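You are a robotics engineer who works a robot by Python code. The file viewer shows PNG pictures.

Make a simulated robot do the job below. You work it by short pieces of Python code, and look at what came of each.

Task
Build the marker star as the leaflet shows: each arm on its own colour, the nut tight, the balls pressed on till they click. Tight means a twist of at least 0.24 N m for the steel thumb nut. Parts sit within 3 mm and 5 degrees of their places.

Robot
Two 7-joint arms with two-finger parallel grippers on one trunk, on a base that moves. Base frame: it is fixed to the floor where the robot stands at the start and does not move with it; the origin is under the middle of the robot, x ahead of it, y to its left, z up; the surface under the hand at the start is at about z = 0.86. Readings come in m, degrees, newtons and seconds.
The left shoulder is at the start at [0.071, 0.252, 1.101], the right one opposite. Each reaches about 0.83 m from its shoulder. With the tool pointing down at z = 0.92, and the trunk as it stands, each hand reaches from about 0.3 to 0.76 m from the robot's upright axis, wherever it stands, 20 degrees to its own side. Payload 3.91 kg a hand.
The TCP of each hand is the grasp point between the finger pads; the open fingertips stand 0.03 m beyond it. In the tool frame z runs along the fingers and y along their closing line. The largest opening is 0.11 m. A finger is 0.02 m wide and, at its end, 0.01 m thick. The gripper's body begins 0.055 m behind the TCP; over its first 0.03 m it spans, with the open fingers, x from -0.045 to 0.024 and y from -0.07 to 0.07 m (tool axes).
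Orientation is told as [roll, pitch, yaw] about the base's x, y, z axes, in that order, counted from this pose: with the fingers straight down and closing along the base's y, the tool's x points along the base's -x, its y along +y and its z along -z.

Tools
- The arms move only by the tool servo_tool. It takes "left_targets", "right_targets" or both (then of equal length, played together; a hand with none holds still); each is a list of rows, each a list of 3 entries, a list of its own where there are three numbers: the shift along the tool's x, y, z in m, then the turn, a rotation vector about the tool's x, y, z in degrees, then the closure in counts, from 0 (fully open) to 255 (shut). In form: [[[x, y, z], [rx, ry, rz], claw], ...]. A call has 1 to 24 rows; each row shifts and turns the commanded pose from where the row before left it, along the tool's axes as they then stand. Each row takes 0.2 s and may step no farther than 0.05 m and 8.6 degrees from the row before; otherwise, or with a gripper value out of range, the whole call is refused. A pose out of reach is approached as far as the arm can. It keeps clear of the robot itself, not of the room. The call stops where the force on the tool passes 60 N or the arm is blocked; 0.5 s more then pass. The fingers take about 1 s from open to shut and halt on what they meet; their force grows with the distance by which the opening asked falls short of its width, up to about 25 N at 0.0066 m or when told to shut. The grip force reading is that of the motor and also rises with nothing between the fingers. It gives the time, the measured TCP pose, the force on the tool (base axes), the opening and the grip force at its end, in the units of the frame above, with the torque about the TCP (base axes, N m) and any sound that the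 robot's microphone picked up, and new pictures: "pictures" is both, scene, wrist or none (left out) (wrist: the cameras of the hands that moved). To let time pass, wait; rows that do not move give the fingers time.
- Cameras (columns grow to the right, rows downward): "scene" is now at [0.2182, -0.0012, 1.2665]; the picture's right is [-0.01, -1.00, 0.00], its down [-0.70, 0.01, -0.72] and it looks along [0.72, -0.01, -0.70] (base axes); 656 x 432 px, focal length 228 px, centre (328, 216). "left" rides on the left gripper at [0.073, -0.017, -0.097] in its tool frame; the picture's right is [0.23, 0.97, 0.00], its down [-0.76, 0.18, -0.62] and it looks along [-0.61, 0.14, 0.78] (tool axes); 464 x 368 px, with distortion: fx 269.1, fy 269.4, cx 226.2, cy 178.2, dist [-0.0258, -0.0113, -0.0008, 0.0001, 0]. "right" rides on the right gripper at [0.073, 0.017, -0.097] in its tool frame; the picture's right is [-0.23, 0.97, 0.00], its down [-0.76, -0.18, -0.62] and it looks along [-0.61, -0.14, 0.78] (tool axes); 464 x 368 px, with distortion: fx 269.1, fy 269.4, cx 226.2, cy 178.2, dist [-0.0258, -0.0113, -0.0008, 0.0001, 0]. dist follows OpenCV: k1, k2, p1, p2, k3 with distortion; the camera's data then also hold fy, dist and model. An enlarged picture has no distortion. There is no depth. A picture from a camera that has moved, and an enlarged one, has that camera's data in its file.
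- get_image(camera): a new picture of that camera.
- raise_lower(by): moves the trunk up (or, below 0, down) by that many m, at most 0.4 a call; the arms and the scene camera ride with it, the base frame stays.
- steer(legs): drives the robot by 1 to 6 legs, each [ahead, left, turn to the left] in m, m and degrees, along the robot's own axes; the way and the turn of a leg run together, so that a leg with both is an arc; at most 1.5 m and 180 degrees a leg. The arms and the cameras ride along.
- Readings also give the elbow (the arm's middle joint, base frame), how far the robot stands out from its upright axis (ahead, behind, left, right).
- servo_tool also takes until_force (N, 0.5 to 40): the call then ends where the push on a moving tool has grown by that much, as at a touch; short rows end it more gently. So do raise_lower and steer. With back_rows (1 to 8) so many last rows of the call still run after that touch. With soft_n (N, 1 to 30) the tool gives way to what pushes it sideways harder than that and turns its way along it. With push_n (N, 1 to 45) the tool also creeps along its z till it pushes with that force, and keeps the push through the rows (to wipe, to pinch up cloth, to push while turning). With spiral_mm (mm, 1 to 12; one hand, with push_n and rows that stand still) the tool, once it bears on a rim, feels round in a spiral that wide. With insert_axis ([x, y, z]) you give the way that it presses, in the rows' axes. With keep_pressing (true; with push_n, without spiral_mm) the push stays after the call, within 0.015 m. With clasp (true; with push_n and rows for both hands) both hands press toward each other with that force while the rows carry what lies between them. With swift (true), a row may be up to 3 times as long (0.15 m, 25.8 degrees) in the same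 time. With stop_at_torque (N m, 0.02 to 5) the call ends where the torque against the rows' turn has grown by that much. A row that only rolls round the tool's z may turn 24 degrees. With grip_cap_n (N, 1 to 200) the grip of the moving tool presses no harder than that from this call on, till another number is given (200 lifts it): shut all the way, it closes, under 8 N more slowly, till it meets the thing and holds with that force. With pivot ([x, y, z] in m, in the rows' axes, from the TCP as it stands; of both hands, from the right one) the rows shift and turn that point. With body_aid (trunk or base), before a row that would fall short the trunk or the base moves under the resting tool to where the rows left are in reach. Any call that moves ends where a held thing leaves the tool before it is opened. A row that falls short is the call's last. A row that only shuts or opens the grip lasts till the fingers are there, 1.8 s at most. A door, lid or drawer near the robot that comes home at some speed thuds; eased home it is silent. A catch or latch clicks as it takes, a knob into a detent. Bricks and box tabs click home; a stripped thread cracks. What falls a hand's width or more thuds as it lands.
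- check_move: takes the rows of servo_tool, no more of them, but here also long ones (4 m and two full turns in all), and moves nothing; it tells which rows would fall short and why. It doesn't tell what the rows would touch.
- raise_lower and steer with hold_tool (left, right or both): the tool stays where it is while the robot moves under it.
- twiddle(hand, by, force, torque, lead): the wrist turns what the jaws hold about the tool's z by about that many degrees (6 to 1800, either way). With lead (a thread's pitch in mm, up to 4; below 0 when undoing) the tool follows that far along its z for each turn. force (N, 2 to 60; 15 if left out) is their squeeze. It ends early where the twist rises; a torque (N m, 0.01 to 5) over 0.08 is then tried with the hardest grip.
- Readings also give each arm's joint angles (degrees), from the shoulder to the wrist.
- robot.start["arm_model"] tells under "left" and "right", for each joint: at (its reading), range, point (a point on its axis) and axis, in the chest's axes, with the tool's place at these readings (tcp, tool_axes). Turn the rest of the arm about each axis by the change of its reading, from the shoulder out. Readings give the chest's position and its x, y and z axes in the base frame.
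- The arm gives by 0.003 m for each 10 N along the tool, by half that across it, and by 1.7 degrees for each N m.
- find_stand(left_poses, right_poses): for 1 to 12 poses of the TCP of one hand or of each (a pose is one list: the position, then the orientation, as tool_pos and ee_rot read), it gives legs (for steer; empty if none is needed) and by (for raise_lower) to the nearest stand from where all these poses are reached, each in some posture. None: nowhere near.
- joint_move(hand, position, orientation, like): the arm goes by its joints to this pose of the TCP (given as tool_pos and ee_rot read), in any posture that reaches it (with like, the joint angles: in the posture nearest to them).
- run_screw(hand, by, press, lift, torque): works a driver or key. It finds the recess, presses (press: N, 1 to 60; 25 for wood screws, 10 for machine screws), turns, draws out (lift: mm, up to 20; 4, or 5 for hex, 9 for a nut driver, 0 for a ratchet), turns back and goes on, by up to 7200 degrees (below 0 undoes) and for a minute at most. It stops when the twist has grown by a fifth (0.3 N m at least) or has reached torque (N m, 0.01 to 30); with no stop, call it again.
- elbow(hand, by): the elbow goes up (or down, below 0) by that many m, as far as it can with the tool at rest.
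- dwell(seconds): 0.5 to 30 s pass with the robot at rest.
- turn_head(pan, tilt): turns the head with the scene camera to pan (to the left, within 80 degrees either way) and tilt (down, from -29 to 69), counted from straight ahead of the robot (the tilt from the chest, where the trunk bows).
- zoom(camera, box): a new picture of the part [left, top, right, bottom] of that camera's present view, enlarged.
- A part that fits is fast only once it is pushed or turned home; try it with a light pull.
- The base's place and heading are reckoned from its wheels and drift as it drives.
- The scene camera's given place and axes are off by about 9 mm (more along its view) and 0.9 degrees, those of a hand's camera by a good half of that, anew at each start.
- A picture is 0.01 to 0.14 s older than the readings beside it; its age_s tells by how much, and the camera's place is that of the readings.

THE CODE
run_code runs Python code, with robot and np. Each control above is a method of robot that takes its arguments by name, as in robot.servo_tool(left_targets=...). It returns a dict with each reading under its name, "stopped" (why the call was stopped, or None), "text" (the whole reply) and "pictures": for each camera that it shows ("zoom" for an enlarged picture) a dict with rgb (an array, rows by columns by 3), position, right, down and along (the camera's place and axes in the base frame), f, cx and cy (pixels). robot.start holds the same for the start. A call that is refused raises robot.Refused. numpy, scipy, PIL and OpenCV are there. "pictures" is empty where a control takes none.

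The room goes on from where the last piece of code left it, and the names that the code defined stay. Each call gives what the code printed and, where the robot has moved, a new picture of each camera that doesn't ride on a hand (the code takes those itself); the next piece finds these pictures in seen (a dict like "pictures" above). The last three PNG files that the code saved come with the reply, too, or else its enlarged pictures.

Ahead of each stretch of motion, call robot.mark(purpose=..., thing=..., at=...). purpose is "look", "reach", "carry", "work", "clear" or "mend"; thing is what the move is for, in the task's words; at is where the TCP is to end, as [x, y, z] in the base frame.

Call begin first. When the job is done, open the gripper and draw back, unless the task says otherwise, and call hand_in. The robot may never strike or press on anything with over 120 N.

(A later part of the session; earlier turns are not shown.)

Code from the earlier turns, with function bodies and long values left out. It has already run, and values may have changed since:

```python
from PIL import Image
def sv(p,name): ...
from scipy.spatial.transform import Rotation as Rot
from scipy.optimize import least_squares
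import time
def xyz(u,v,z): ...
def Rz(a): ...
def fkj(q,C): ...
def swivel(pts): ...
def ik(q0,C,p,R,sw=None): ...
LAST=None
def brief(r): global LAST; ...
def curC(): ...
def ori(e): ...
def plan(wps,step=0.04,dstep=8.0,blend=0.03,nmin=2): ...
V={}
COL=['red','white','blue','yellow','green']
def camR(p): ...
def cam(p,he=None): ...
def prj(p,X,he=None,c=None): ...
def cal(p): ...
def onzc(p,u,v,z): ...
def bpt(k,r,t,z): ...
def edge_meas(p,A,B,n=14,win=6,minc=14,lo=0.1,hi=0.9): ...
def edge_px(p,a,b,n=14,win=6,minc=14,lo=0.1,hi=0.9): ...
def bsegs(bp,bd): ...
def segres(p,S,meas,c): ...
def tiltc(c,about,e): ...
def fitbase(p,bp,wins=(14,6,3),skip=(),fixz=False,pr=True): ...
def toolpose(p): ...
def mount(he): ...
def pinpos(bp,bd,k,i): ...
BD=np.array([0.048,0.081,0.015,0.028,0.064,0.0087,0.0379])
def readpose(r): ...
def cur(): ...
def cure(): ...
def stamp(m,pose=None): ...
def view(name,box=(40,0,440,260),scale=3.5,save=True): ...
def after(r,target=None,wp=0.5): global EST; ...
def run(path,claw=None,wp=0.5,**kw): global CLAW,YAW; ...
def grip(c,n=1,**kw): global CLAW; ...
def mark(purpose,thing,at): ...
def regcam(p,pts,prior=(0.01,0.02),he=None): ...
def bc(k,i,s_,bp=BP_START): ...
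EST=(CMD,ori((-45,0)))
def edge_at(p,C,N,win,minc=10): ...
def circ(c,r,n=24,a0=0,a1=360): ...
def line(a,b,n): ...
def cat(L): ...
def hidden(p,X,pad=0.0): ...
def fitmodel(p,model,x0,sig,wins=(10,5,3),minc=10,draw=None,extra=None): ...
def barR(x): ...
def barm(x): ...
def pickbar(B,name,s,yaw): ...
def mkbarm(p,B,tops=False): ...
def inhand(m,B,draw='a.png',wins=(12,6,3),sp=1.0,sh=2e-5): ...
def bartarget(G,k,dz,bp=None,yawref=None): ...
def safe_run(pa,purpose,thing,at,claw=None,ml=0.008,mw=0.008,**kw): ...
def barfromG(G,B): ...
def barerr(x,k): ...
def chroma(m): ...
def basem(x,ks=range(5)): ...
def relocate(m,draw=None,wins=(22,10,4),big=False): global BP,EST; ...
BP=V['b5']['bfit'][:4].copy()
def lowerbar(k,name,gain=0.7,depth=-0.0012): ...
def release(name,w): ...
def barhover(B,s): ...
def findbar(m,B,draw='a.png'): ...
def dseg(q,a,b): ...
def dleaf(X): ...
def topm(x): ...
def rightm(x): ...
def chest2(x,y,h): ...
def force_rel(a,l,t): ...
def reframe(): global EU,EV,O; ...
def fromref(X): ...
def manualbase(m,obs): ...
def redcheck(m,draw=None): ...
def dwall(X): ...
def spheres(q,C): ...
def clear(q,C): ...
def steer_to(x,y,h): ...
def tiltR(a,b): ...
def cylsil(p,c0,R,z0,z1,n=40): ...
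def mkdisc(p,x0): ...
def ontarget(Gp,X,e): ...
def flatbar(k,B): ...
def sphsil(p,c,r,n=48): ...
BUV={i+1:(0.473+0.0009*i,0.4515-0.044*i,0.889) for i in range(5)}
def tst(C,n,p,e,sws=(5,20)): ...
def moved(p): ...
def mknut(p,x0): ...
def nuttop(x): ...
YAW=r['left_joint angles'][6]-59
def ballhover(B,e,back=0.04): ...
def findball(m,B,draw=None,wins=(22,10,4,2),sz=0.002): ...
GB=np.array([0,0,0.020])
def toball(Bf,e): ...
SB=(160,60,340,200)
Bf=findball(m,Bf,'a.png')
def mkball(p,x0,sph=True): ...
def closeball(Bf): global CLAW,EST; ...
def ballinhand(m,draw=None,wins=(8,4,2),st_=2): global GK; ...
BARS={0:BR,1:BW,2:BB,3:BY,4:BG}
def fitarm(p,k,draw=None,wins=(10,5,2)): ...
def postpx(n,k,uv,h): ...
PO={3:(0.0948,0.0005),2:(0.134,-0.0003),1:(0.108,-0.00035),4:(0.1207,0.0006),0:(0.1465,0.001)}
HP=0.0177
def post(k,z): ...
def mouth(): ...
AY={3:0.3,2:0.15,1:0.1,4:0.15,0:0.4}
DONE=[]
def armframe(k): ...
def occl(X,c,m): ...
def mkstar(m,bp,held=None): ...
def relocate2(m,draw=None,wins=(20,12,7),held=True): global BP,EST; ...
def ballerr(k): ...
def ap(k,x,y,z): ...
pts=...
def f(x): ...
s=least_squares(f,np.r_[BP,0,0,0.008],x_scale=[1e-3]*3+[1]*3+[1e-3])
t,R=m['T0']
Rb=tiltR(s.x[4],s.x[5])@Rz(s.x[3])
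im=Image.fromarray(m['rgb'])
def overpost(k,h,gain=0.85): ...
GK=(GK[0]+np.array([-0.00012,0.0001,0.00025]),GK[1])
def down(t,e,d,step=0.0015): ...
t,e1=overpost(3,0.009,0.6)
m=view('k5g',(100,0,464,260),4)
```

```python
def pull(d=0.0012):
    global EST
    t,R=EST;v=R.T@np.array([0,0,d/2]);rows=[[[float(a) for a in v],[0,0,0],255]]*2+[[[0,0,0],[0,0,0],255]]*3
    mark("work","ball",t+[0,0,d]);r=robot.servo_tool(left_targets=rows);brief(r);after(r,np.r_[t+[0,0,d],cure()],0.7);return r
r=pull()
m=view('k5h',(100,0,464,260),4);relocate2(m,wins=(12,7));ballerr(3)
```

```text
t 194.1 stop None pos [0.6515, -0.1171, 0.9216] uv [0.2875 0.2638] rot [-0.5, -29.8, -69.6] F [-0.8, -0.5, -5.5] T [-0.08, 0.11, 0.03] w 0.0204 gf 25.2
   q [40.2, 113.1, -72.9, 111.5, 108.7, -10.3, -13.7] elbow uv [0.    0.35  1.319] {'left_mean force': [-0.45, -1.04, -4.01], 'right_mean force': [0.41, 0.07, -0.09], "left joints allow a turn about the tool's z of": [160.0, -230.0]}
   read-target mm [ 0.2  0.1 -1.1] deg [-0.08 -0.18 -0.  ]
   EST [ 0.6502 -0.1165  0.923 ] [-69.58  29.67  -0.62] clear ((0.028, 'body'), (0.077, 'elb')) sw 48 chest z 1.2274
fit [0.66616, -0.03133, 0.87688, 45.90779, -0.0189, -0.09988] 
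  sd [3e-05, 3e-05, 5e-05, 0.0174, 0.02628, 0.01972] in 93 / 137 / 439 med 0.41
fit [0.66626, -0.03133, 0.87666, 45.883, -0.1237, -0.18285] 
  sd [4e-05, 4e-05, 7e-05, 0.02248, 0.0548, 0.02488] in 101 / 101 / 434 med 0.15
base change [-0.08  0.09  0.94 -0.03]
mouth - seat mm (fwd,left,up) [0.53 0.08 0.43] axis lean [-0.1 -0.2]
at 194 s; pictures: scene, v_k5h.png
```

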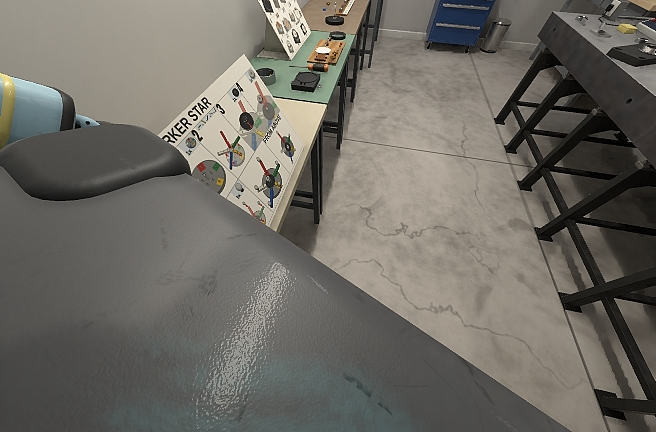

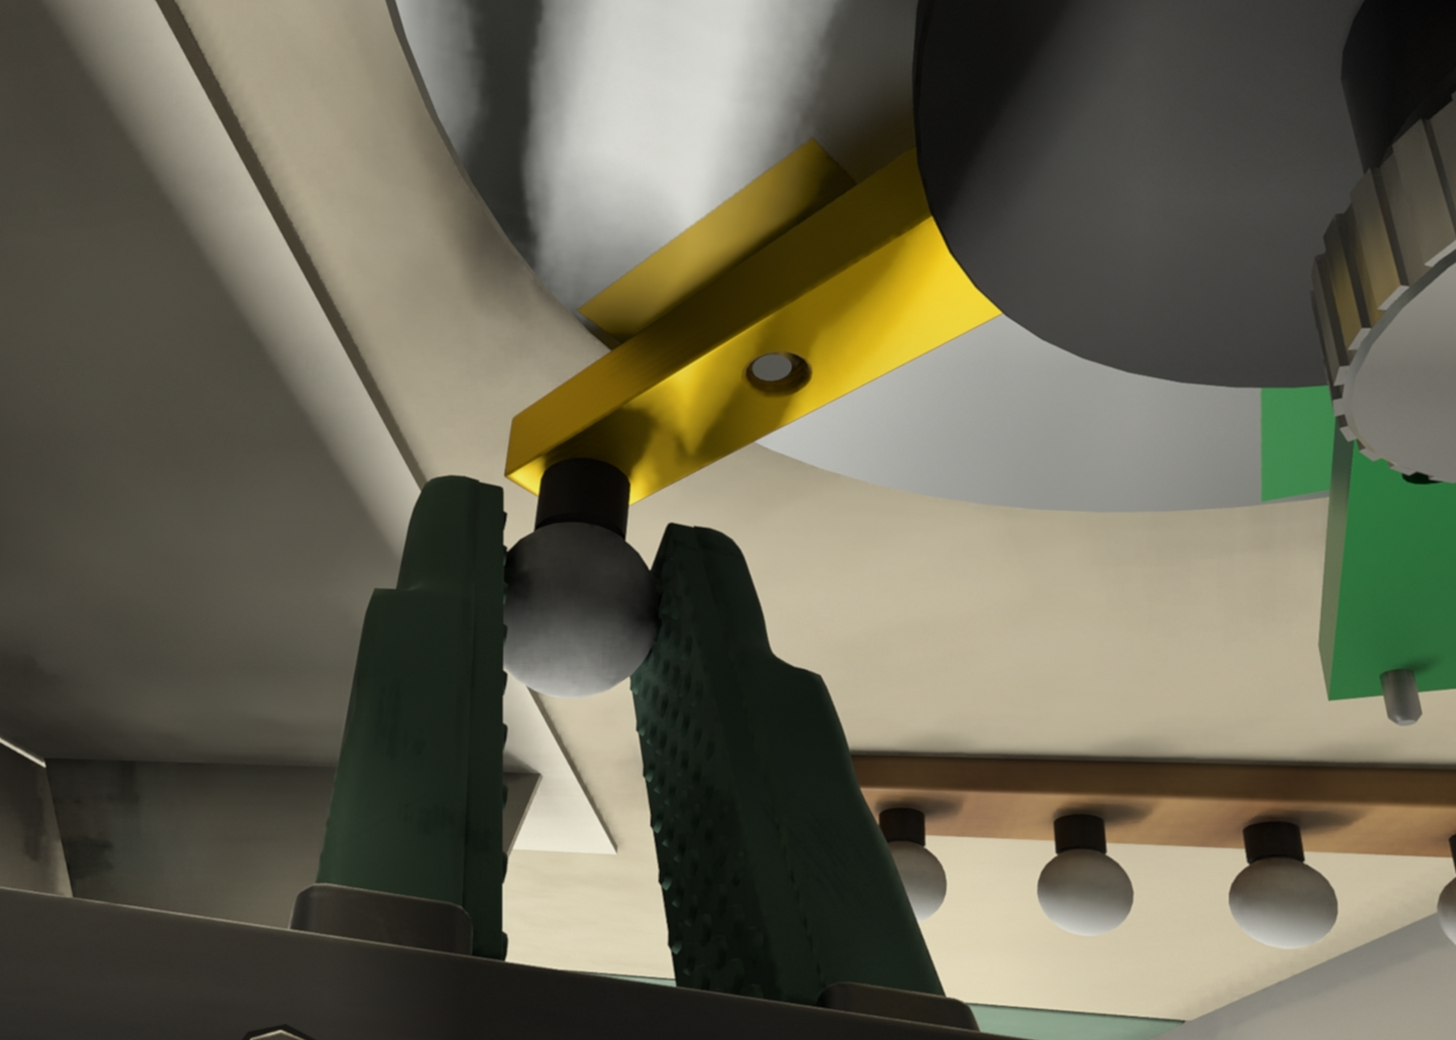

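```python
release("ball",0.0315);DONE.append(3);BP[2]=0.8763;BP[:2]=[0.6664,-0.0311]
BUV.update({4:(0.4762,0.3183,0.8887),3:(0.4753,0.3625,0.8887),2:(0.4743,0.4067,0.8887),1:(0.4733,0.451,0.8887)})
def chain(legs):
    """simulate several legs from the present posture"""
    global LAST,EST,YAW
    keep=(LAST,EST,YAW)
    try:
        for wps in legs:
            pa=plan(wps,blend=0.02,step=0.03);C=curC();q=np.array(LAST['left_joint angles']);Q=[];cl=[]
            for v in pa: q,er=ik(q,C,v[:3],ori(v[3:]));Q.append(q);cl.append(clear(q,C)+(er,))
            Q=np.array(Q);print('q',np.round(q),'sw',round(swivel(fkj(q,C)[2])),'q6max',round(Q[:,5].max()),'q2max',round(Q[:,1].max()),'leaf',min(c[0] for c in cl),'wall',min(c[1] for c in cl),'err',round(max(c[2] for c in cl),1))
            LAST=dict(LAST);LAST['left_joint angles']=q;EST=(pa[-1][:3],ori(pa[-1][3:]));YAW=pa[-1][3]
    finally: LAST,EST,YAW=keep
def trip(i,k,T_,yp,yq):
    B=xyz(*BUV[i]);e=(yp,T_,0);f=(yq,T_,0);g=ontarget(GB,B,e);s_=ontarget(GB,post(k,0.029),f);p,R=EST
    print('ball',i,COL[k],T_,yp,yq);chain([[(p+[0,0,0.04],cure()),(ballhover(B,e,0.06),e),(g,e)],[(g+[0,0,0.055],e),(s_+[0,0,0.04],f),(s_,f)]])
trip(4,2,30,-65,-70);trip(4,2,20,-65,-75);trip(4,2,15,-65,-80);trip(4,2,25,-65,-95)
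```

```text
t 195.1 stop None pos [0.6515, -0.1173, 0.9215] uv [0.2877 0.2637] rot [-0.4, -29.8, -69.6] F [0.5, -0.3, -0.4] T [-0.01, 0.02, -0.03] w 0.0314 gf 0.1
   q [39.6, 113.1, -72.5, 111.5, 108.2, -10.2, -13.2] elbow uv [0.004 0.348 1.317] {'left_mean force': [-0.22, 0.17, -0.72], 'right_mean force': [0.04, 0.1, 0.16], "left joints allow a turn about the tool's z of": [160.0, -230.0]}
   read-target mm [ 0.1 -0.2 -0.8] deg [-0.14 -0.39  0.03]
   EST [ 0.6503 -0.1166  0.9226] [-69.56  29.6   -0.62] clear ((0.027, 'body'), (0.078, 'elb')) sw 48 chest z 1.2275
ball 4 blue 30 -65 -70
q [ 52.  82. -56.  63. 108. -42. -28.] sw 14 q6max -12 q2max 117 leaf (0.03, 'body') wall (0.07, 'elb') err 0.0
q [ 17. 125. -79. 135. 117.  23. -25.] sw 79 q6max 23 q2max 132 leaf (0.023, 'body') wall (0.067, 'elb') err 0.0
ball 4 blue 20 -65 -75
q [ 54.  76. -46.  56.  93. -59. -24.] sw 1 q6max -12 q2max 117 leaf (0.03, 'body') wall (0.072, 'elb') err 0.0
q [ 55. 124. -92. 134.  68. -19.  16.] sw 49 q6max -17 q2max 129 leaf (0.015, 'body') wall (0.061, 'elb') err 0.0
ball 4 blue 15 -65 -80
q [ 58.  72. -44.  51.  86. -67. -24.] sw -5 q6max -12 q2max 117 leaf (0.031, 'body') wall (0.072, 'elb') err 0.0
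q [ 50. 123. -85. 132.  78. -23.   5.] sw 49 q6max -23 q2max 128 leaf (0.012, 'body') wall (0.064, 'elb') err 0.0
ball 4 blue 25 -65 -95
q [ 52.  79. -50.  60. 100. -51. -25.] sw 8 q6max -12 q2max 117 leaf (0.03, 'body') wall (0.072, 'elb') err 0.0
q [ 58. 124. -95. 128. 114. -17. -50.] sw 49 q6max -17 q2max 129 leaf (0.038, 'body') wall (0.058, 'elb') err 0.0
at 195 s; pictures: scene
```

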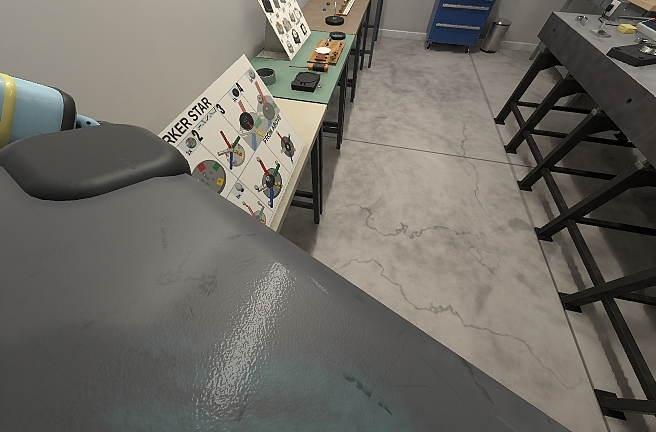

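```python
def fetch(i,e,via=(),rise=0.036):
    global Bf,m
    B=xyz(*BUV[i]);p,R=EST
    pa=plan([(p+[0,0,rise]-0.008*R[:,2],cure())]+list(via)+[(ballhover(B,e,0.066),e),(ballhover(B,e,0.036),e)],blend=0.018,step=0.03)
    safe_run(pa,"reach","ball",ontarget(GB,B,e))
    m=view(f'k{i}a',(120,40,380,200),4,save=False);Bf=findball(m,B,wins=(26,12,4,2));print('ball off mm',(Bf-B)*1000);assert np.linalg.norm(Bf-B)<0.006
    Bf=0.75*Bf+0.25*B;toball(Bf,e)
    m=view(f'k{i}b',SB,5,save=False);Bf=findball(m,Bf,'a.png');t,R=EST;print('in tool',R.T@(Bf-t)*1000)
trip(4,2,22,-60,-90)
e=(-60,22,0);fetch(4,e)
```

```text
ball 4 blue 22 -60 -90
q [ 51.  77. -45.  60.  92. -55. -16.] sw 4 q6max -12 q2max 117 leaf (0.03, 'body') wall (0.072, 'elb') err 0.0
q [ 49. 124. -89. 130. 102. -13. -30.] sw 53 q6max -13 q2max 129 leaf (0.027, 'body') wall (0.063, 'elb') err 0.0
sim rows 10 leaf (0.031, 'body') wall (0.07, 'elb') err 0.0 q [ 49.  83. -45.  66.  95. -56. -14.] sw 7
t 197.5 stop None pos [0.8126, -0.1935, 0.9426] uv [0.4549 0.3253] rot [0.3, -22.6, -60.3] F [-0.5, 0.0, -0.1] T [0.02, 0.04, 0.01] w 0.0314 gf 0.2
   q [45.1, 83.5, -39.9, 67.1, 94.1, -55.8, -13.8] elbow uv [0.082 0.329 1.184] {"left joints allow a turn about the tool's z of": [150.0, -180.0]}
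   read-target mm [-0.   2.2  2.4] deg [-0.38 -0.58 -0.2 ]
   EST [ 0.812  -0.1943  0.9418] [-60.16  22.31   0.17] clear ((0.086, 'body'), (0.101, 'fore')) sw 6 chest z 1.2275
fit [0.82271, -0.21398, 0.88775] 
  sd [8e-05, 0.0001, 0.00011] in 70 / 70 / 72 med 0.22
ball off mm [ 0.1751 -0.3917 -0.9531]
sim rows 5 leaf (0.063, 'elb') wall (0.102, 'fore') err 0.0 q [ 48.  77. -40.  60.  90. -56. -17.] sw 1
t 198.7 stop None pos [0.8197, -0.2071, 0.9069] uv [0.4696 0.3208] rot [0.0, -22.1, -60.2] F [-0.3, -0.3, -0.9] T [-0.02, -0.02, -0.01] w 0.0314 gf 0.0
   q [47.8, 76.4, -39.7, 59.6, 90.0, -56.5, -16.9] elbow uv [0.103 0.309 1.152] {"left joints allow a turn about the tool's z of": [150.0, -180.0]}
   read-target mm [0.3 0.3 0.4] deg [-0.06 -0.11 -0.18]
   EST [ 0.8191 -0.2072  0.9068] [-60.1   22.05   0.04] clear ((0.063, 'elb'), (0.107, 'body')) sw 1 chest z 1.2275
fit [0.82221, -0.21401, 0.8883] 
  sd [6e-05, 6e-05, 6e-05] in 64 / 70 / 72 med 0.35
in tool [ 0.0175 -0.6588 19.9048]
at 199 s; pictures: scene, a.png
```

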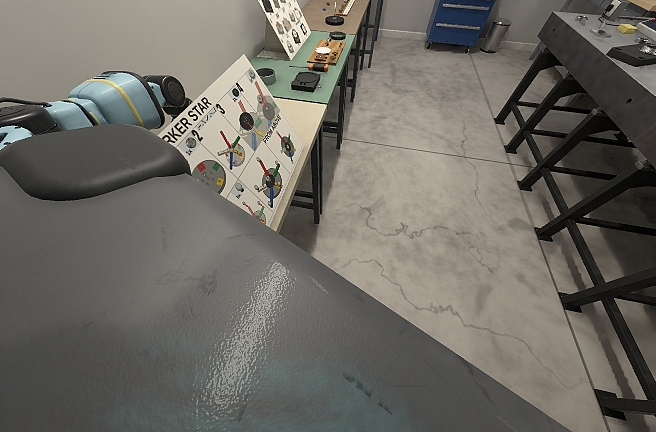

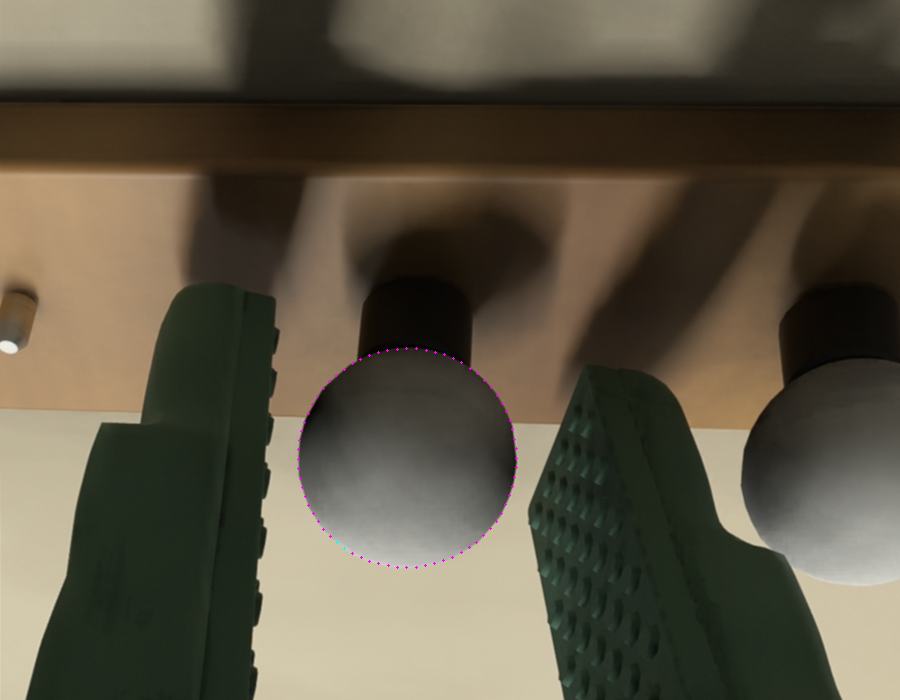

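```python
def bring(i,k,f,via=()):
    global GK,m
    closeball(Bf);t,R=EST;d=R.T@(Bf-t);GK=(np.array([d[0],0.0001,d[2]]),R.T@np.array([0,0,1.]));e=cure()
    tt=ontarget(mouth(),post(k,HP+0.0045),f);zc=0.972
    pa=plan([(np.r_[t[:2],zc],e)]+[(xyz(u,v,zc),ee) for u,v,ee in via]+[(np.r_[tt[:2],zc-0.004],f),(tt,f)],blend=0.018,step=0.026)
    pa=np.vstack([np.r_[t+[0,0,0.003],e],pa])
    safe_run(pa,"carry","ball",tt-[0,0,0.0125])
    m=view(f'k{i}e',(20,0,464,260),3.5,save=False);ballinhand(m,wins=(10,5,3));ballinhand(m,wins=(3,2));relocate2(m,'a.png');return ballerr(k)
d=bring(4,2,(-90,22,0),via=[(0.23,0.29,(-82,22,0))])
```

```text
t 199.6 stop None pos [0.8198, -0.2094, 0.9087] uv [0.4713 0.3193] rot [0.0, -22.1, -60.3] F [0.2, 0.4, 0.9] T [-0.05, 0.02, 0.01] w 0.0201 gf 24.6
   q [47.8, 76.4, -39.8, 59.8, 89.8, -56.5, -16.7] elbow uv [0.103 0.309 1.152] {'left_mean force': [-0.4, 0.04, 0.2], 'right_mean force': [0.25, 0.21, 0.03], "left joints allow a turn about the tool's z of": [150.0, -180.0]}
   read-target mm [ 0.4 -1.3  1.6] deg [-0.03 -0.06 -0.22]
   EST [ 0.8187 -0.208   0.9073] [-60.19  22.07   0.05] clear ((0.063, 'elb'), (0.108, 'body')) sw 1 chest z 1.2275
sim rows 20 leaf (0.033, 'body') wall (0.061, 'elb') err 0.0 q [ 46. 126. -86. 131. 108. -13. -36.] sw 54
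t 204.0 stop None pos [0.5334, -0.0459, 0.9361] uv [0.154  0.2294] rot [0.2, -21.9, -89.8] F [0.4, -0.2, -0.1] T [0.02, -0.01, 0.0] w 0.0201 gf 25.1
   q [43.2, 126.2, -84.7, 130.9, 110.2, -11.0, -36.6] elbow uv [-0.047  0.334  1.377] {"left joints allow a turn about the tool's z of": [140.0, -260.0]}
   read-target mm [-1.4  0.8 -0.1] deg [ 0.13 -0.17  0.23]
   EST [ 0.5335 -0.0465  0.9365] [-89.92  21.94   0.09] clear ((0.047, 'body'), (0.077, 'elb')) sw 56 chest z 1.2275
fit [0.53349, -0.05293, 0.91821, -0.7347, -0.28036, 0.00596, 0.01895] 
  sd [5e-05, 0.00014, 0.0001, 0.20004, 0.13852, 1e-05, 1e-05] in 81 / 82 / 116 med 0.14
ball in tool [ 0.816  -0.0995 19.3703] axis: fwd tilt 21.2 side -0.2
fit [0.53348, -0.0529, 0.91824, -0.76237, -0.30164, 0.00596, 0.01895] 
  sd [5e-05, 0.00013, 0.0001, 0.19949, 0.1385, 1e-05, 1e-05] in 81 / 81 / 116 med 0.14
ball in tool [ 0.8337 -0.11   19.3399] axis: fwd tilt 21.2 side -0.2
fit [0.66629, -0.03131, 0.87611, 46.27363, 0.0251, -0.01397] 
  sd [3e-05, 5e-05, 5e-05, 0.02953, 0.0252, 0.02382] in 98 / 180 / 473 med 0.84
fit [0.66646, -0.03146, 0.87625, 46.114, 0.14056, -0.16807] 
  sd [3e-05, 6e-05, 7e-05, 0.04234, 0.05048, 0.04418] in 116 / 156 / 464 med 0.46
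base change [-0.12 -0.51 -0.48  0.23]
mouth - seat mm (fwd,left,up) [-1.6  -0.84 13.63] axis lean [-0.9 -0.1]
at 204 s; pictures: scene, a.png
```

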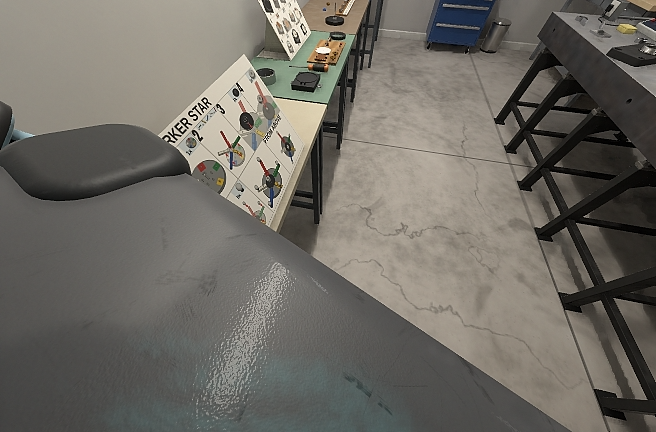

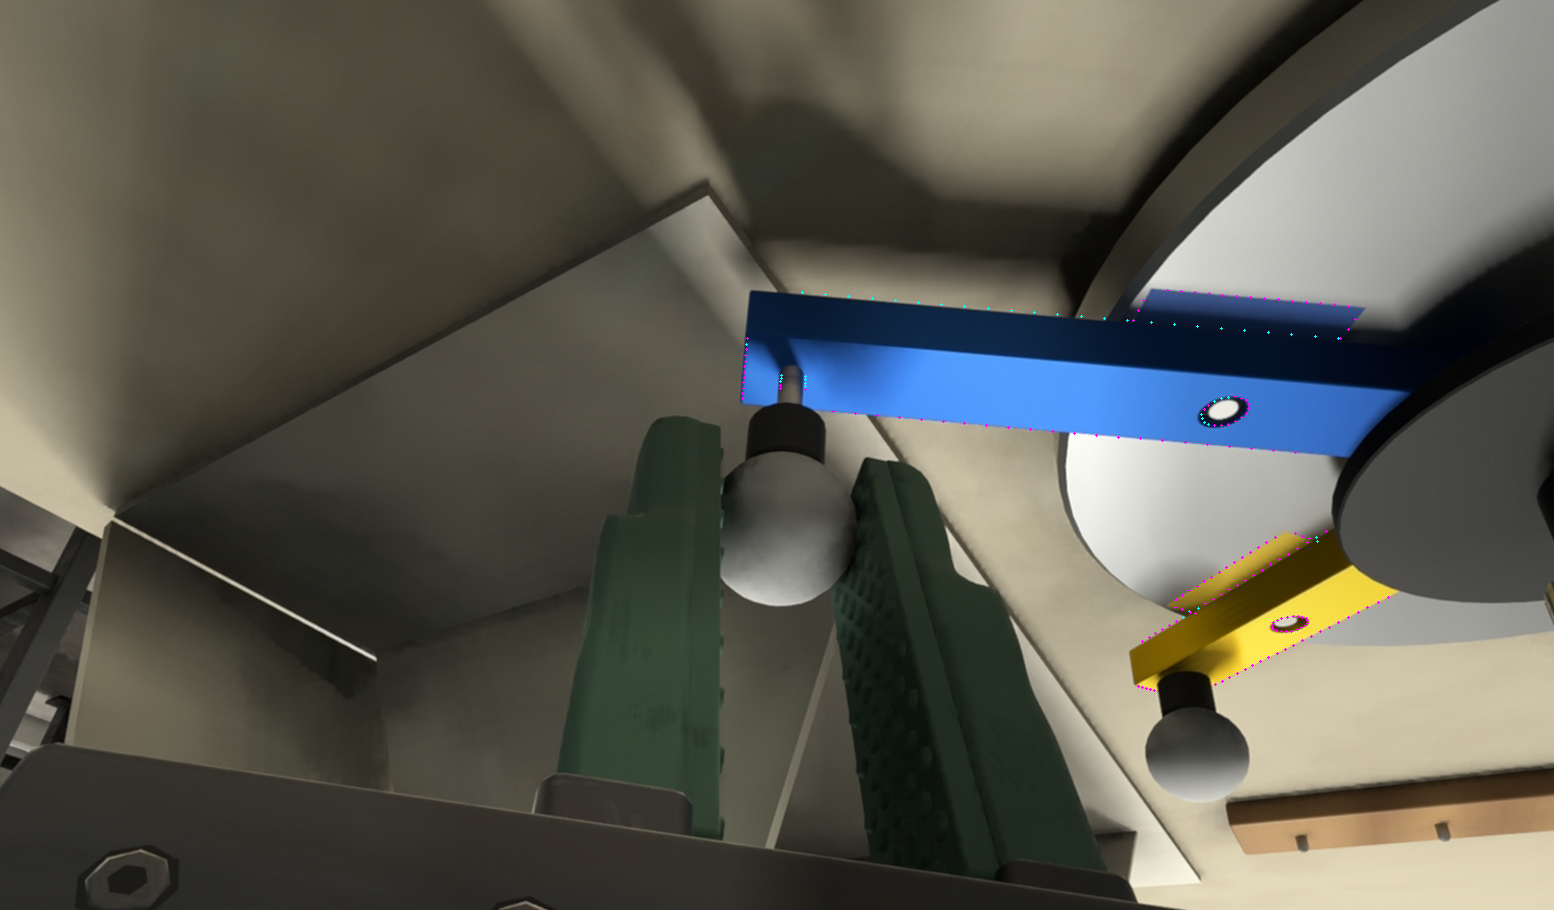

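```python
import io,contextlib
# per arm: post radial, post across, yaw, length from hole 1 to end, z of top at the post, ; global: top z at hole, thickness, half width, pin height
AP={k:np.array([*PO[k],AY[k],BARS[k][8],0.0]) for k in range(5)};GP=np.array([0.0098,0.010,0.008,0.0087,0.0034])
def armframe(k,AP_=None,GP_=None):
    a=(AP if AP_ is None else AP_)[k];g=GP if GP_ is None else GP_;R=Rz(72*k+a[2])@Rot.from_euler('y',-a[4],degrees=True).as_matrix()
    return Rz(72*k)@[a[0],a[1],g[0]+np.radians(a[4])*(a[0]-0.06)]-R@[a[3]-0.008,0,0],R
def starpts(c,done,AP_=None,GP_=None):
    g=GP if GP_ is None else GP_;L=[PATCH]
    for k in range(5):
        a,R=armframe(k,AP_,GP_);a0,R0_=AF0[k];cl=R0_.T@(c-a0);w=g[2];e1=(AP if AP_ is None else AP_)[k][3];e0=BARS[k][8];A=[circ([0.036,0,0],g[4],20)]
        for p_,q_,n,vis in [([0.012,w],[e1,w],24,cl[1]>0.008),([0.012,-w],[e1,-w],24,cl[1]<-0.008),([e1,-w],[e1,w],12,cl[0]>e0)]:
            z=-g[1] if vis else 0;A.append(line(p_+[z],q_+[z],n))
        if k not in done:
            d=cl-[e0-0.008,0,0];n_=np.array([-d[1],d[0],0])/np.hypot(d[0],d[1])
            for s_ in(-1,1): q_=np.array([e1-0.008,0,0])+s_*0.0019*n_;A.append(line(q_,q_+[0,0,0.006],8))
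        X,T=cat(A);L.append((a+X@R.T,T@R.T));L.append(circ(bpt(k,0.064,0,g[3]),0.00215,14))
    return cat(L)
PATCH=cat([line(a,b,14) for a,b in bsegs([0,0,0,0],BD)]);AF0={k:armframe(k) for k in range(5)}
def visible(m,X,bp,held):
    c=Rz(bp[3]).T@(cam(m)[0]-bp[:3]);ok=~occl(X+(c-X)/np.linalg.norm(c-X,axis=1)[:,None]*0.001+[0,0,0.0002],c,m)
    Xw=bp[:3]+X@Rz(bp[3]).T;cw=cam(m)[0];ok&=((Xw-cw)@cam(m)[1][:,2]>0.02)
    if held is not None:
        D=(Xw-cw)/np.linalg.norm(Xw-cw,axis=1)[:,None]
        for h,rr in [(0,0.012),(0.012,0.0075),(0.017,0.0072)]: ok&=np.linalg.norm(np.cross(D,held-[0,0,h]-cw),axis=1)>rr
    uv=prj(m,Xw);return ok&((uv[:,1]-m['cy'])/m['f']<0.125+0.134*((uv[:,0]-m['cx'])/m['f']+0.69))
def occl(X,c,m):
    S=X[:,None,:]+(c-X)[:,None,:]/np.linalg.norm(c-X,axis=1)[:,None,None]*np.arange(0.0012,0.14,0.0006)[None,:,None];r_=np.hypot(S[...,0],S[...,1]);z=S[...,2]
    o=((r_<0.0408)&(z>0.0095)&(z<0.0148))|((r_<0.017)&(z>0.01)&(z<m.get('nz',0.043)))|((r_<0.084)&(z<-0.0005))
    for k in range(5):
        a,R=AF0[k];L=(S-a)@R;e1=BARS[k][8]
        o|=(L[...,0]>-0.0098)&(L[...,0]<e1-0.001)&(np.abs(L[...,1])<0.0073)&(L[...,2]<-0.0002)&(L[...,2]>-0.0098)&(np.hypot(L[...,0]-0.036,L[...,1])>0.003)
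        rr=np.hypot(L[...,0]-e1+0.008,L[...,1]);o|=(rr<0.0012)&(L[...,2]>0)&(L[...,2]<0.0072)
        if k in m.get('done',DONE): o|=((rr<0.0065)&(L[...,2]>0)&(L[...,2]<0.012))|(np.hypot(rr,L[...,2]-0.019)<0.0116)
    return o.any(1)
names=['d5','s3','n3','n5','n6','k5e','k5g','k4e']
for n in names: V[n]['done']=[3] if n in('k5g','k4e') else []
V['n3']['nz']=0.058;V['n5']['nz']=0.047
def bundle(names,iters=(5,3,2)):
    global AP,GP
    x0=np.r_[np.concatenate([[*PO[k],AY[k],BARS[k][8],0.0] for k in range(5)]),[0.0098,0.010,0.008,0.0087,0.0034],np.concatenate([np.r_[V[n]['BP'],0,0] for n in names])]
    sg=np.r_[np.tile([.001,.001,.4,.001,.15],5),[.0004,.0002,.0001,.0004,.0002],np.tile([.002,.002,.002,.3,.25,.25],len(names))]
    x=x0.copy();x[:25]=np.concatenate([AP[k] for k in range(5)]);x[25:30]=GP
    def W(x,j,c,done,cache={}):
        key=(j,x[:30].tobytes(),c.tobytes())
        if key not in cache:
            if len(cache)>500: cache.clear()
            cache[key]=starpts(c,done,{k:x[5*k:5*k+5] for k in range(5)},x[25:30])
        X,T=cache[key];b=x[30+6*j:36+6*j];R=tiltR(b[4],b[5])@Rz(b[3]);return X,b[:3]+X@R.T,T@R.T
    for w in iters:
        M=[]
        for j,n in enumerate(names):
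            p=V[n];bp=x[30+6*j:34+6*j];c=Rz(bp[3]).T@(cam(p)[0]-bp[:3]);X,Xw,T=W(x,j,c,p['done']);C=prj(p,Xw);D=prj(p,Xw+T*1e-4)-C;D/=np.linalg.norm(D,axis=1)[:,None];N=np.c_[-D[:,1],D[:,0]]
            ok=visible(p,X,bp,p['T'][0]+p['T'][1]@GB if n[0]=='k' else None)&~hidden(p,Xw);E=np.full_like(C,np.nan);E[ok]=edge_at(p,C[ok],N[ok],w,8);ok&=~np.isnan(E[:,0]);M.append((p,c,E[ok],N[ok],ok,cam(p)))
        def f(y,raw=False):
            xx=x0+y*sg;res=[((prj(p,W(xx,j,c,p['done'])[1][ok],c=cc)-E)*N).sum(1) for j,(p,c,E,N,ok,cc) in enumerate(M)]
            if raw: return res
            e=np.concatenate(res)/0.5;k=w/2;return np.r_[np.sign(e)*k*np.sqrt(np.log1p((e/k)**2)),y]
        s=least_squares(f,(x-x0)/sg,max_nfev=12);x=x0+s.x*sg
    print([(n,len(e),round(float(np.median(np.abs(e))),2)) for n,e in zip(names,f(s.x,True))])
    AP={k:x[5*k:5*k+5].copy() for k in range(5)};GP=x[25:30].copy()
    for k in range(5): print(COL[k],np.round(AP[k]*[1e3,1e3,1,1e3,1],2))
    print(GP*1000);return x
t0=time.time();xb=bundle(names);print(time.time()-t0)
def post(k,z): a,R=armframe(k);return BP[:3]+Rz(BP[3])@(a+R@[AP[k][3]-0.008,0,z-0.0098])
def mkstar(m,bp,held=None):
    c=Rz(bp[3]).T@(cam(m)[0]-bp[:3]);X,T=starpts(c,m.setdefault('done',list(DONE)));ok=visible(m,X,bp,held);X,T=X[ok],T[ok]
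    def mod(x): R=tiltR(x[4],x[5])@Rz(x[3]);return x[:3]+X@R.T,T@R.T
    return mod
relocate2(m,'a.png',wins=(14,8,5));ballerr(2)
```

```text
[('d5', 362, 0.33), ('s3', 275, 0.17), ('n3', 363, 0.29), ('n5', 388, 0.26), ('n6', 305, 0.29), ('k5e', 195, 0.32), ('k5g', 141, 0.19), ('k4e', 215, 0.23)]
red [147.07   0.98   0.49 127.41  -0.02]
white [108.45  -0.29   0.12  88.13  -0.02]
blue [134.18  -0.08   0.22 113.71  -0.07]
yellow [94.49  0.5   0.23 74.92 -0.1 ]
green [121.39   0.58   0.17 101.11   0.09]
[9.5686 9.3425 8.0399 8.9394 3.3809]
13.448068380355835
fit [0.66634, -0.03148, 0.87636, 45.89972, 0.00113, 0.01802] 
  sd [3e-05, 4e-05, 4e-05, 0.02191, 0.02292, 0.02116] in 162 / 206 / 537 med 0.25
fit [0.66632, -0.03149, 0.87636, 45.85854, -0.03021, 0.05913] 
  sd [4e-05, 5e-05, 6e-05, 0.02702, 0.03955, 0.03519] in 183 / 212 / 529 med 0.22
base change [-0.02 -0.36  0.2  -0.02]
mouth - seat mm (fwd,left,up) [-1.22 -0.55 13.26] axis lean [-0.7 -0.4]
at 204 s; pictures: a.png
```

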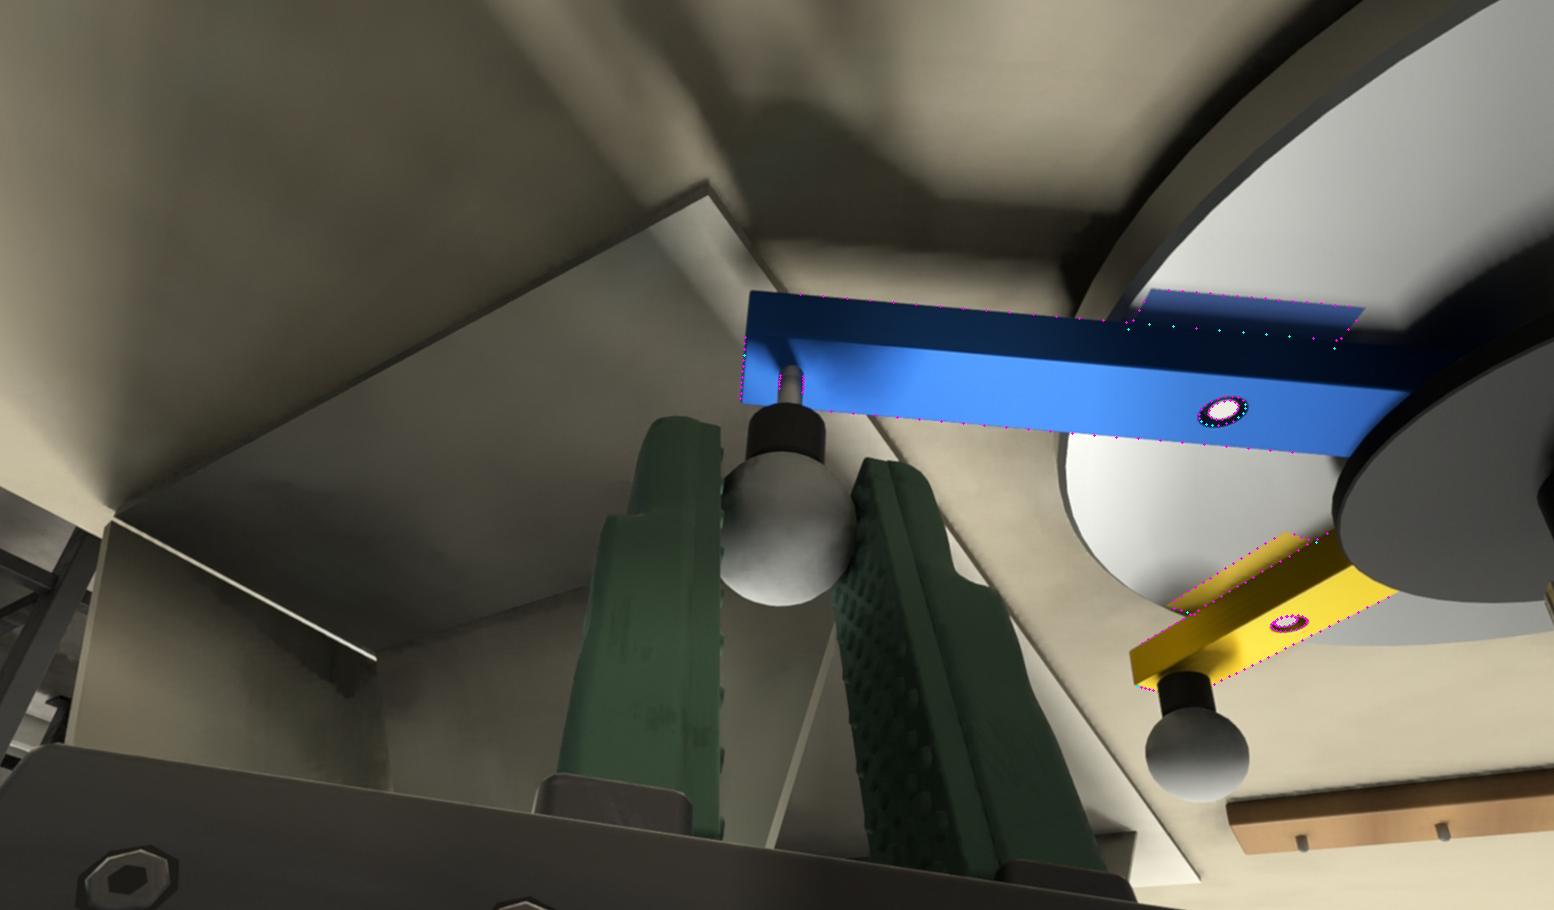

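```python
def look(name,k,draw=None,wins=(12,7),save=False):
    global m
    m=view(name,(20,0,464,260),3.5,save=save);relocate2(m,draw,wins=wins);return ballerr(k)
def pressball(i,k,d):
    if np.hypot(d[0],d[1])>0.0006:
        t,e1=overpost(k,0.0102,0.8);run(plan([(t,e1)],step=0.003,blend=0.0005),wp=0.8);d=look(f'k{i}f',k)
        if np.hypot(d[0],d[1])>0.0011: print('still off');sv(m,'a.png');return None
    t,e1=overpost(k,0.009,0.65);mark("work","ball",t-[0,0,0.009])
    r=run(np.vstack([plan([(t,e1)],step=0.002,blend=0.0001,nmin=1),down(t,e1,0.0115)]),until_force=5)
    look(f'k{i}g',k,save=True);ballinhand(m,wins=(6,3,2));ballerr(k);return r
r=pressball(4,2,ballerr(2))
```

```text
mouth - seat mm (fwd,left,up) [-1.22 -0.55 13.26] axis lean [-0.7 -0.4]
t 204.7 stop None pos [0.5344, -0.0488, 0.9325] uv [0.1568 0.2281] rot [0.1, -21.9, -89.7] F [-0.6, 0.4, -0.5] T [-0.02, 0.02, -0.01] w 0.0201 gf 24.8
   q [42.1, 125.5, -84.2, 130.5, 109.6, -10.3, -35.7] elbow uv [-0.043  0.337  1.373] {"left joints allow a turn about the tool's z of": [140.0, -260.0]}
   read-target mm [ 0.3 -0.7 -0.1] deg [0.04 0.04 0.23]
   EST [ 0.534  -0.0476  0.9334] [-89.89  21.9    0.15] clear ((0.047, 'body'), (0.077, 'elb')) sw 57 chest z 1.2275
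fit [0.66617, -0.03066, 0.87672, 45.84211, -0.00335, -0.03189] 
  sd [3e-05, 4e-05, 4e-05, 0.02097, 0.02237, 0.02058] in 158 / 204 / 528 med 0.24
fit [0.66613, -0.03064, 0.8768, 45.80668, 0.00895, -0.02767] 
  sd [3e-05, 5e-05, 6e-05, 0.02665, 0.03926, 0.03434] in 186 / 213 / 530 med 0.22
base change [-0.28  0.81  0.23 -0.05]
mouth - seat mm (fwd,left,up) [0.83 0.22 9.95] axis lean [-0.7 -0.3]
t 207.2 stop stopped in row 9 (left hand): the force on the tool changed by as much as was asked; the commanded pose now lies on the row's line, as far along as the tool got pos [0.5337, -0.0482, 0.9242] uv [0.1558 0.228 ] rot [0.2, -21.9, -89.7] F [1.0, 0.2, 1.0] T [-0.03, -0.01, -0.01] w 0.0201 gf 24.7
   q [40.1, 124.1, -84.1, 129.9, 107.9, -8.2, -34.3] elbow uv [-0.033  0.338  1.37 ] {"left joints allow a turn about the tool's z of": [140.0, -260.0], 'heard': 'snap', 'stopped in row 9 (left hand)': "the force on the tool changed by as much as was asked; the commanded pose now lies on the row's line, as far along as the tool got"}
   read-target mm [-0.3 -1.5  3.2] deg [-0.02 -0.05  0.2 ]
   EST [ 0.5336 -0.0485  0.9241] [-89.7   21.93   0.17] clear ((0.051, 'body'), (0.078, 'elb')) sw 59 chest z 1.2274
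fit [0.66589, -0.03162, 0.87679, 46.01763, 0.01284, 0.02002] 
  sd [3e-05, 4e-05, 4e-05, 0.02174, 0.02187, 0.02073] in 154 / 186 / 513 med 0.24
fit [0.66586, -0.03161, 0.87683, 45.99095, 0.01086, 0.03925] 
  sd [3e-05, 5e-05, 6e-05, 0.02655, 0.03738, 0.03529] in 182 / 197 / 513 med 0.22
base change [-0.21 -0.97  0.18  0.18]
mouth - seat mm (fwd,left,up) [0.37 0.03 0.49] axis lean [-0.8 -0.4]
fit [0.53362, -0.055, 0.90585, -0.45371, -0.40534, 0.00596, 0.01895] 
  sd [5e-05, 0.00014, 0.0001, 0.20119, 0.14471, 1e-05, 1e-05] in 82 / 82 / 116 med 0.19
ball in tool [ 0.7841 -0.1144 19.3922] axis: fwd tilt 21.5 side -0.2
mouth - seat mm (fwd,left,up) [0.33 0.02 0.46] axis lean [-0.5 -0.4]
at 207 s; pictures: scene, v_k4g.png
```

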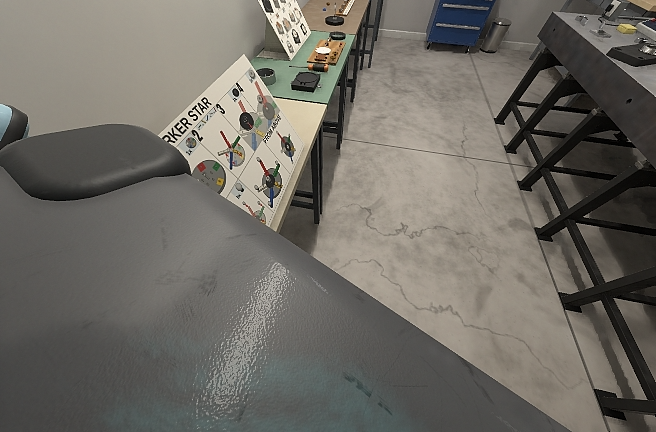

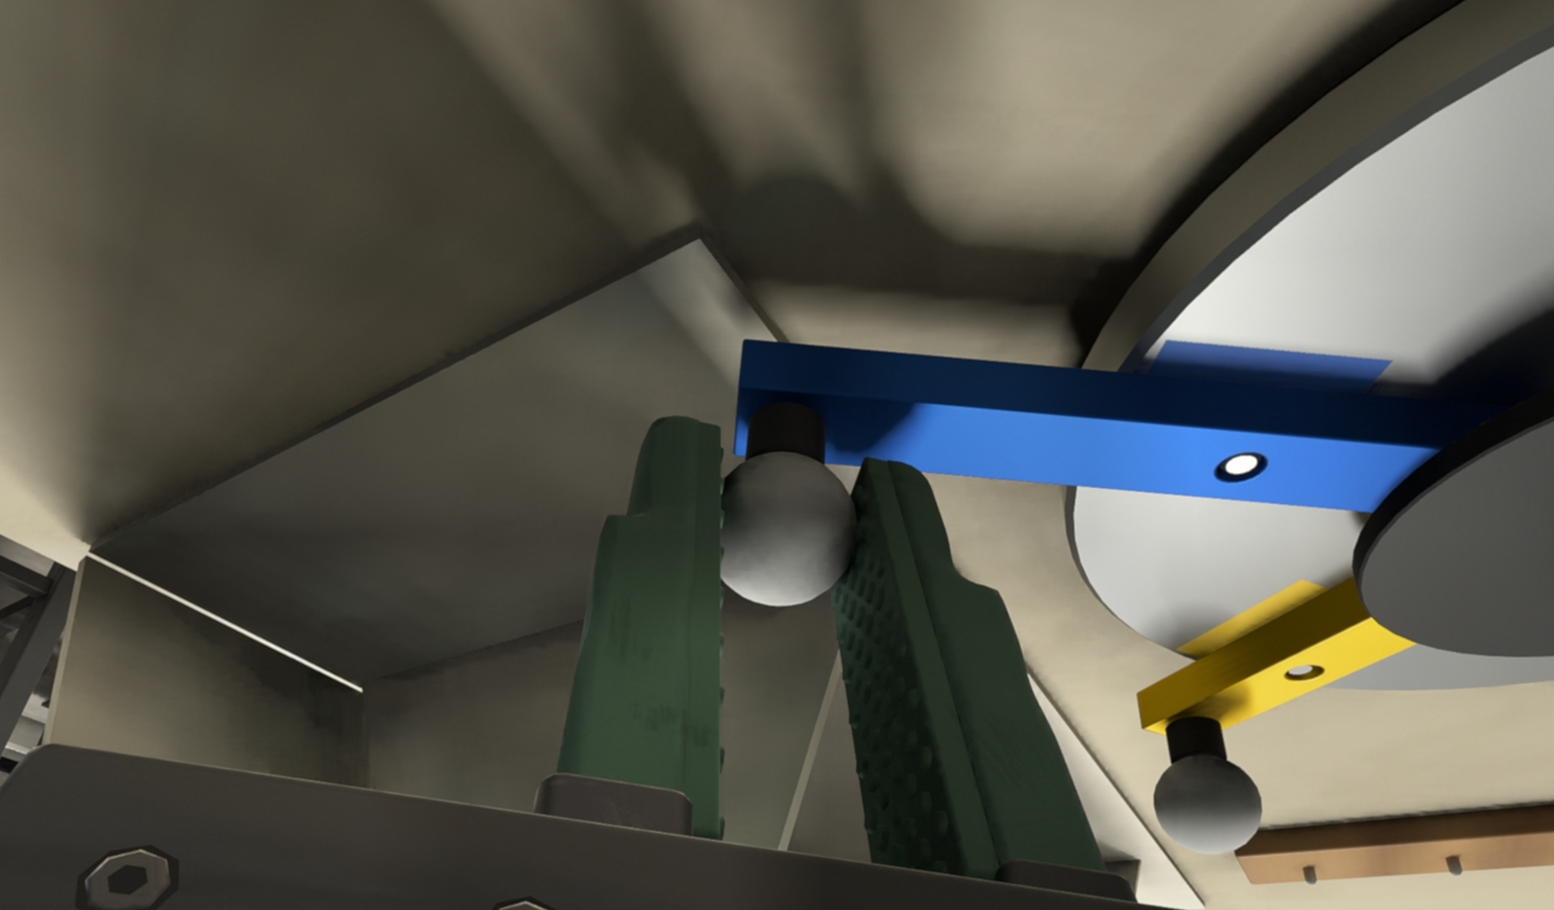

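```python
r=pull(0.001)
if r['left_mean force'][2]<-1.2:
    release("ball",0.0315);DONE.append(2)
    trip(3,1,15,-40,-30);trip(3,1,20,-35,-15);trip(3,1,22,-40,-40);trip(2,4,25,-35,-35)
```

```text
t 208.3 stop None pos [0.5338, -0.0484, 0.9243] uv [0.1561 0.228 ] rot [0.1, -21.8, -89.6] F [0.7, 1.6, -4.1] T [0.03, -0.01, 0.04] w 0.0201 gf 25.3
   q [39.4, 124.1, -83.6, 130.0, 107.7, -8.0, -33.8] elbow uv [-0.03   0.336  1.371] {'left_mean force': [0.97, 1.32, -3.32], 'right_mean force': [-0.19, -0.25, -0.03], "left joints allow a turn about the tool's z of": [140.0, -260.0]}
   read-target mm [-0.7 -0.3 -2. ] deg [0.1  0.04 0.02]
   EST [ 0.5334 -0.0486  0.9245] [-89.71  21.91   0.2 ] clear ((0.05, 'body'), (0.079, 'elb')) sw 59 chest z 1.2275
t 209.0 stop None pos [0.5335, -0.0493, 0.9249] uv [0.1565 0.2271] rot [0.2, -21.8, -89.8] F [-0.2, -0.8, 0.1] T [0.01, 0.01, 0.0] w 0.0311 gf 0.1
   q [40.0, 124.2, -83.7, 130.0, 107.9, -8.4, -34.2] elbow uv [-0.032  0.335  1.372] {'left_mean force': [0.7, 0.79, -1.88], 'right_mean force': [-0.11, 0.13, 0.11], "left joints allow a turn about the tool's z of": [140.0, -260.0]}
   read-target mm [-0.2 -0.5  0.4] deg [ 0.04  0.03 -0.19]
   EST [ 0.5334 -0.0487  0.9247] [-89.78  21.89   0.19] clear ((0.049, 'body'), (0.079, 'elb')) sw 59 chest z 1.2275
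ball 3 white 15 -40 -30
q [ 52.  69. -29.  47.  73. -70.  -3.] sw -14 q6max -10 q2max 129 leaf (0.025, 'body') wall (0.078, 'body') err 0.0
q [ 45. 128. -94. 121.  79. -13.  43.] sw 63 q6max -12 q2max 133 leaf (0.035, 'elb') wall (0.067, 'body') err 0.0
ball 3 white 20 -35 -15
q [-51. 110.  18.  56. 131. -36.   0.] sw 50 q6max -10 q2max 129 leaf (0.025, 'body') wall (0.078, 'body') err 0.0
q [ -1. 131. -77. 125. 132.  21.  21.] sw 97 q6max 21 q2max 136 leaf (0.085, 'elb') wall (0.071, 'body') err 0.0
ball 3 white 22 -40 -40
q [ 41.  75. -29.  57.  79. -58.   3.] sw -4 q6max -10 q2max 129 leaf (0.026, 'body') wall (0.078, 'elb') err 0.0
q [  62.  131. -105.  121.   74.  -13.   29.] sw 54 q6max -4 q2max 134 leaf (0.065, 'elb') wall (0.065, 'fore') err 0.0
ball 2 green 25 -35 -35
q [ 43.  76. -34.  51.  84. -53.   1.] sw 0 q6max -10 q2max 129 leaf (0.029, 'body') wall (0.035, 'body') err 0.0
q [ 33. 108. -62.  92.  96. -23.  27.] sw 45 q6max -23 q2max 111 leaf (0.069, 'elb') wall (0.035, 'body') err 0.0
at 209 s; pictures: scene
```

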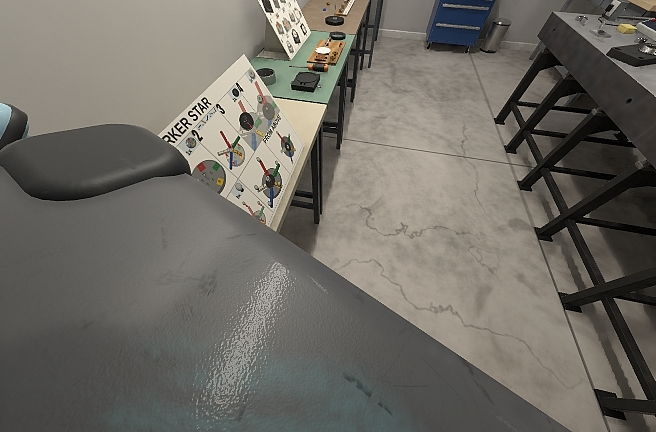

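```python
def trips(T,first_via=()):
    legs=[];p,R=EST;c=cure()
    for j,(i,k,T_,yp,yq) in enumerate(T):
        B=xyz(*BUV[i]);e=(yp,T_,0);f=(yq,T_,0);g=ontarget(GB,B,e);s_=ontarget(GB,post(k,0.029),f)
        legs+=[[(p+[0,0,0.04],c)]+(list(first_via) if j==0 else [])+[(ballhover(B,e,0.066),e),(g,e)],[(np.r_[g[:2],0.972],e),(np.r_[s_[:2],0.968],f),(s_,f)]];p=s_;c=f
    print(T);chain(legs)
via=[(xyz(0.22,0.29,0.972),(-78,21,0))]
trips([(3,1,18,-50,-65),(2,4,25,-35,-35),(1,0,30,12,45)],via)
keep=LAST;C=curC();q=np.array(LAST['left_joint angles'])
for sw in (50,40,30,25): q,_=ik(q,C,EST[0],EST[1],sw)
print(np.round(q),fkj(q,C)[2][3]);LAST=dict(LAST);LAST['left_joint angles']=q
try: trips([(3,1,22,-40,-40),(2,4,25,-35,-35),(1,0,30,12,45)],via)
finally: LAST=keep
```

```text
[(3, 1, 18, -50, -65), (2, 4, 25, -35, -35), (1, 0, 30, 12, 45)]
q [ 53.  73. -39.  49.  84. -63. -14.] sw -5 q6max -10 q2max 129 leaf (0.033, 'body') wall (0.07, 'elb') err 0.0
q [  64.  130. -104.  115.  118.  -22.  -37.] sw 51 q6max -22 q2max 135 leaf (0.05, 'elb') wall (0.051, 'fore') err 0.0
q [ 53.  79. -50.  51.  90. -49.   2.] sw 8 q6max -23 q2max 134 leaf (0.068, 'elb') wall (0.035, 'body') err 0.0
q [ 46. 106. -71.  92.  91. -28.  27.] sw 39 q6max -28 q2max 109 leaf (0.072, 'elb') wall (0.035, 'body') err 0.0
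q [ 60.  71. -50.  45.  58. -59.  59.] sw 0 q6max -29 q2max 109 leaf (0.035, 'elb') wall (0.021, 'body') err 0.0
q [ 49. 109. -78.  94.  70. -55. 117.] sw 44 q6max -55 q2max 113 leaf (0.04, 'elb') wall (0.021, 'body') err 0.0
[  91.  128. -109.  130.   86.  -40.  -24.] [0.4236 0.2628 1.2604]
[(3, 1, 22, -40, -40), (2, 4, 25, -35, -35), (1, 0, 30, 12, 45)]
q [ 86.  80. -94.  57.  99. -46.   3.] sw 20 q6max -41 q2max 131 leaf (0.033, 'body') wall (0.037, 'elb') err 0.0
q [  92.  139. -112.  121.   76.  -36.   15.] sw 27 q6max -36 q2max 141 leaf (0.077, 'elb') wall (0.038, 'elb') err 0.0
q [ 87.  80. -98.  51. 105. -42.   0.] sw 24 q6max -37 q2max 141 leaf (0.073, 'elb') wall (0.035, 'body') err 0.0
q [  91.  105. -102.   92.   81.  -40.   26.] sw 22 q6max -40 q2max 107 leaf (0.077, 'elb') wall (0.035, 'body') err 0.0
q [ 86.  74. -95.  45.  76. -51.  63.] sw 22 q6max -42 q2max 107 leaf (0.043, 'elb') wall (0.021, 'body') err 0.0
q [  90.  109. -104.   94.   61.  -67.  111.] sw 25 q6max -53 q2max 112 leaf (0.049, 'elb') wall (0.021, 'body') err 0.0
at 209 s; pictures: none, as the robot has not moved
```

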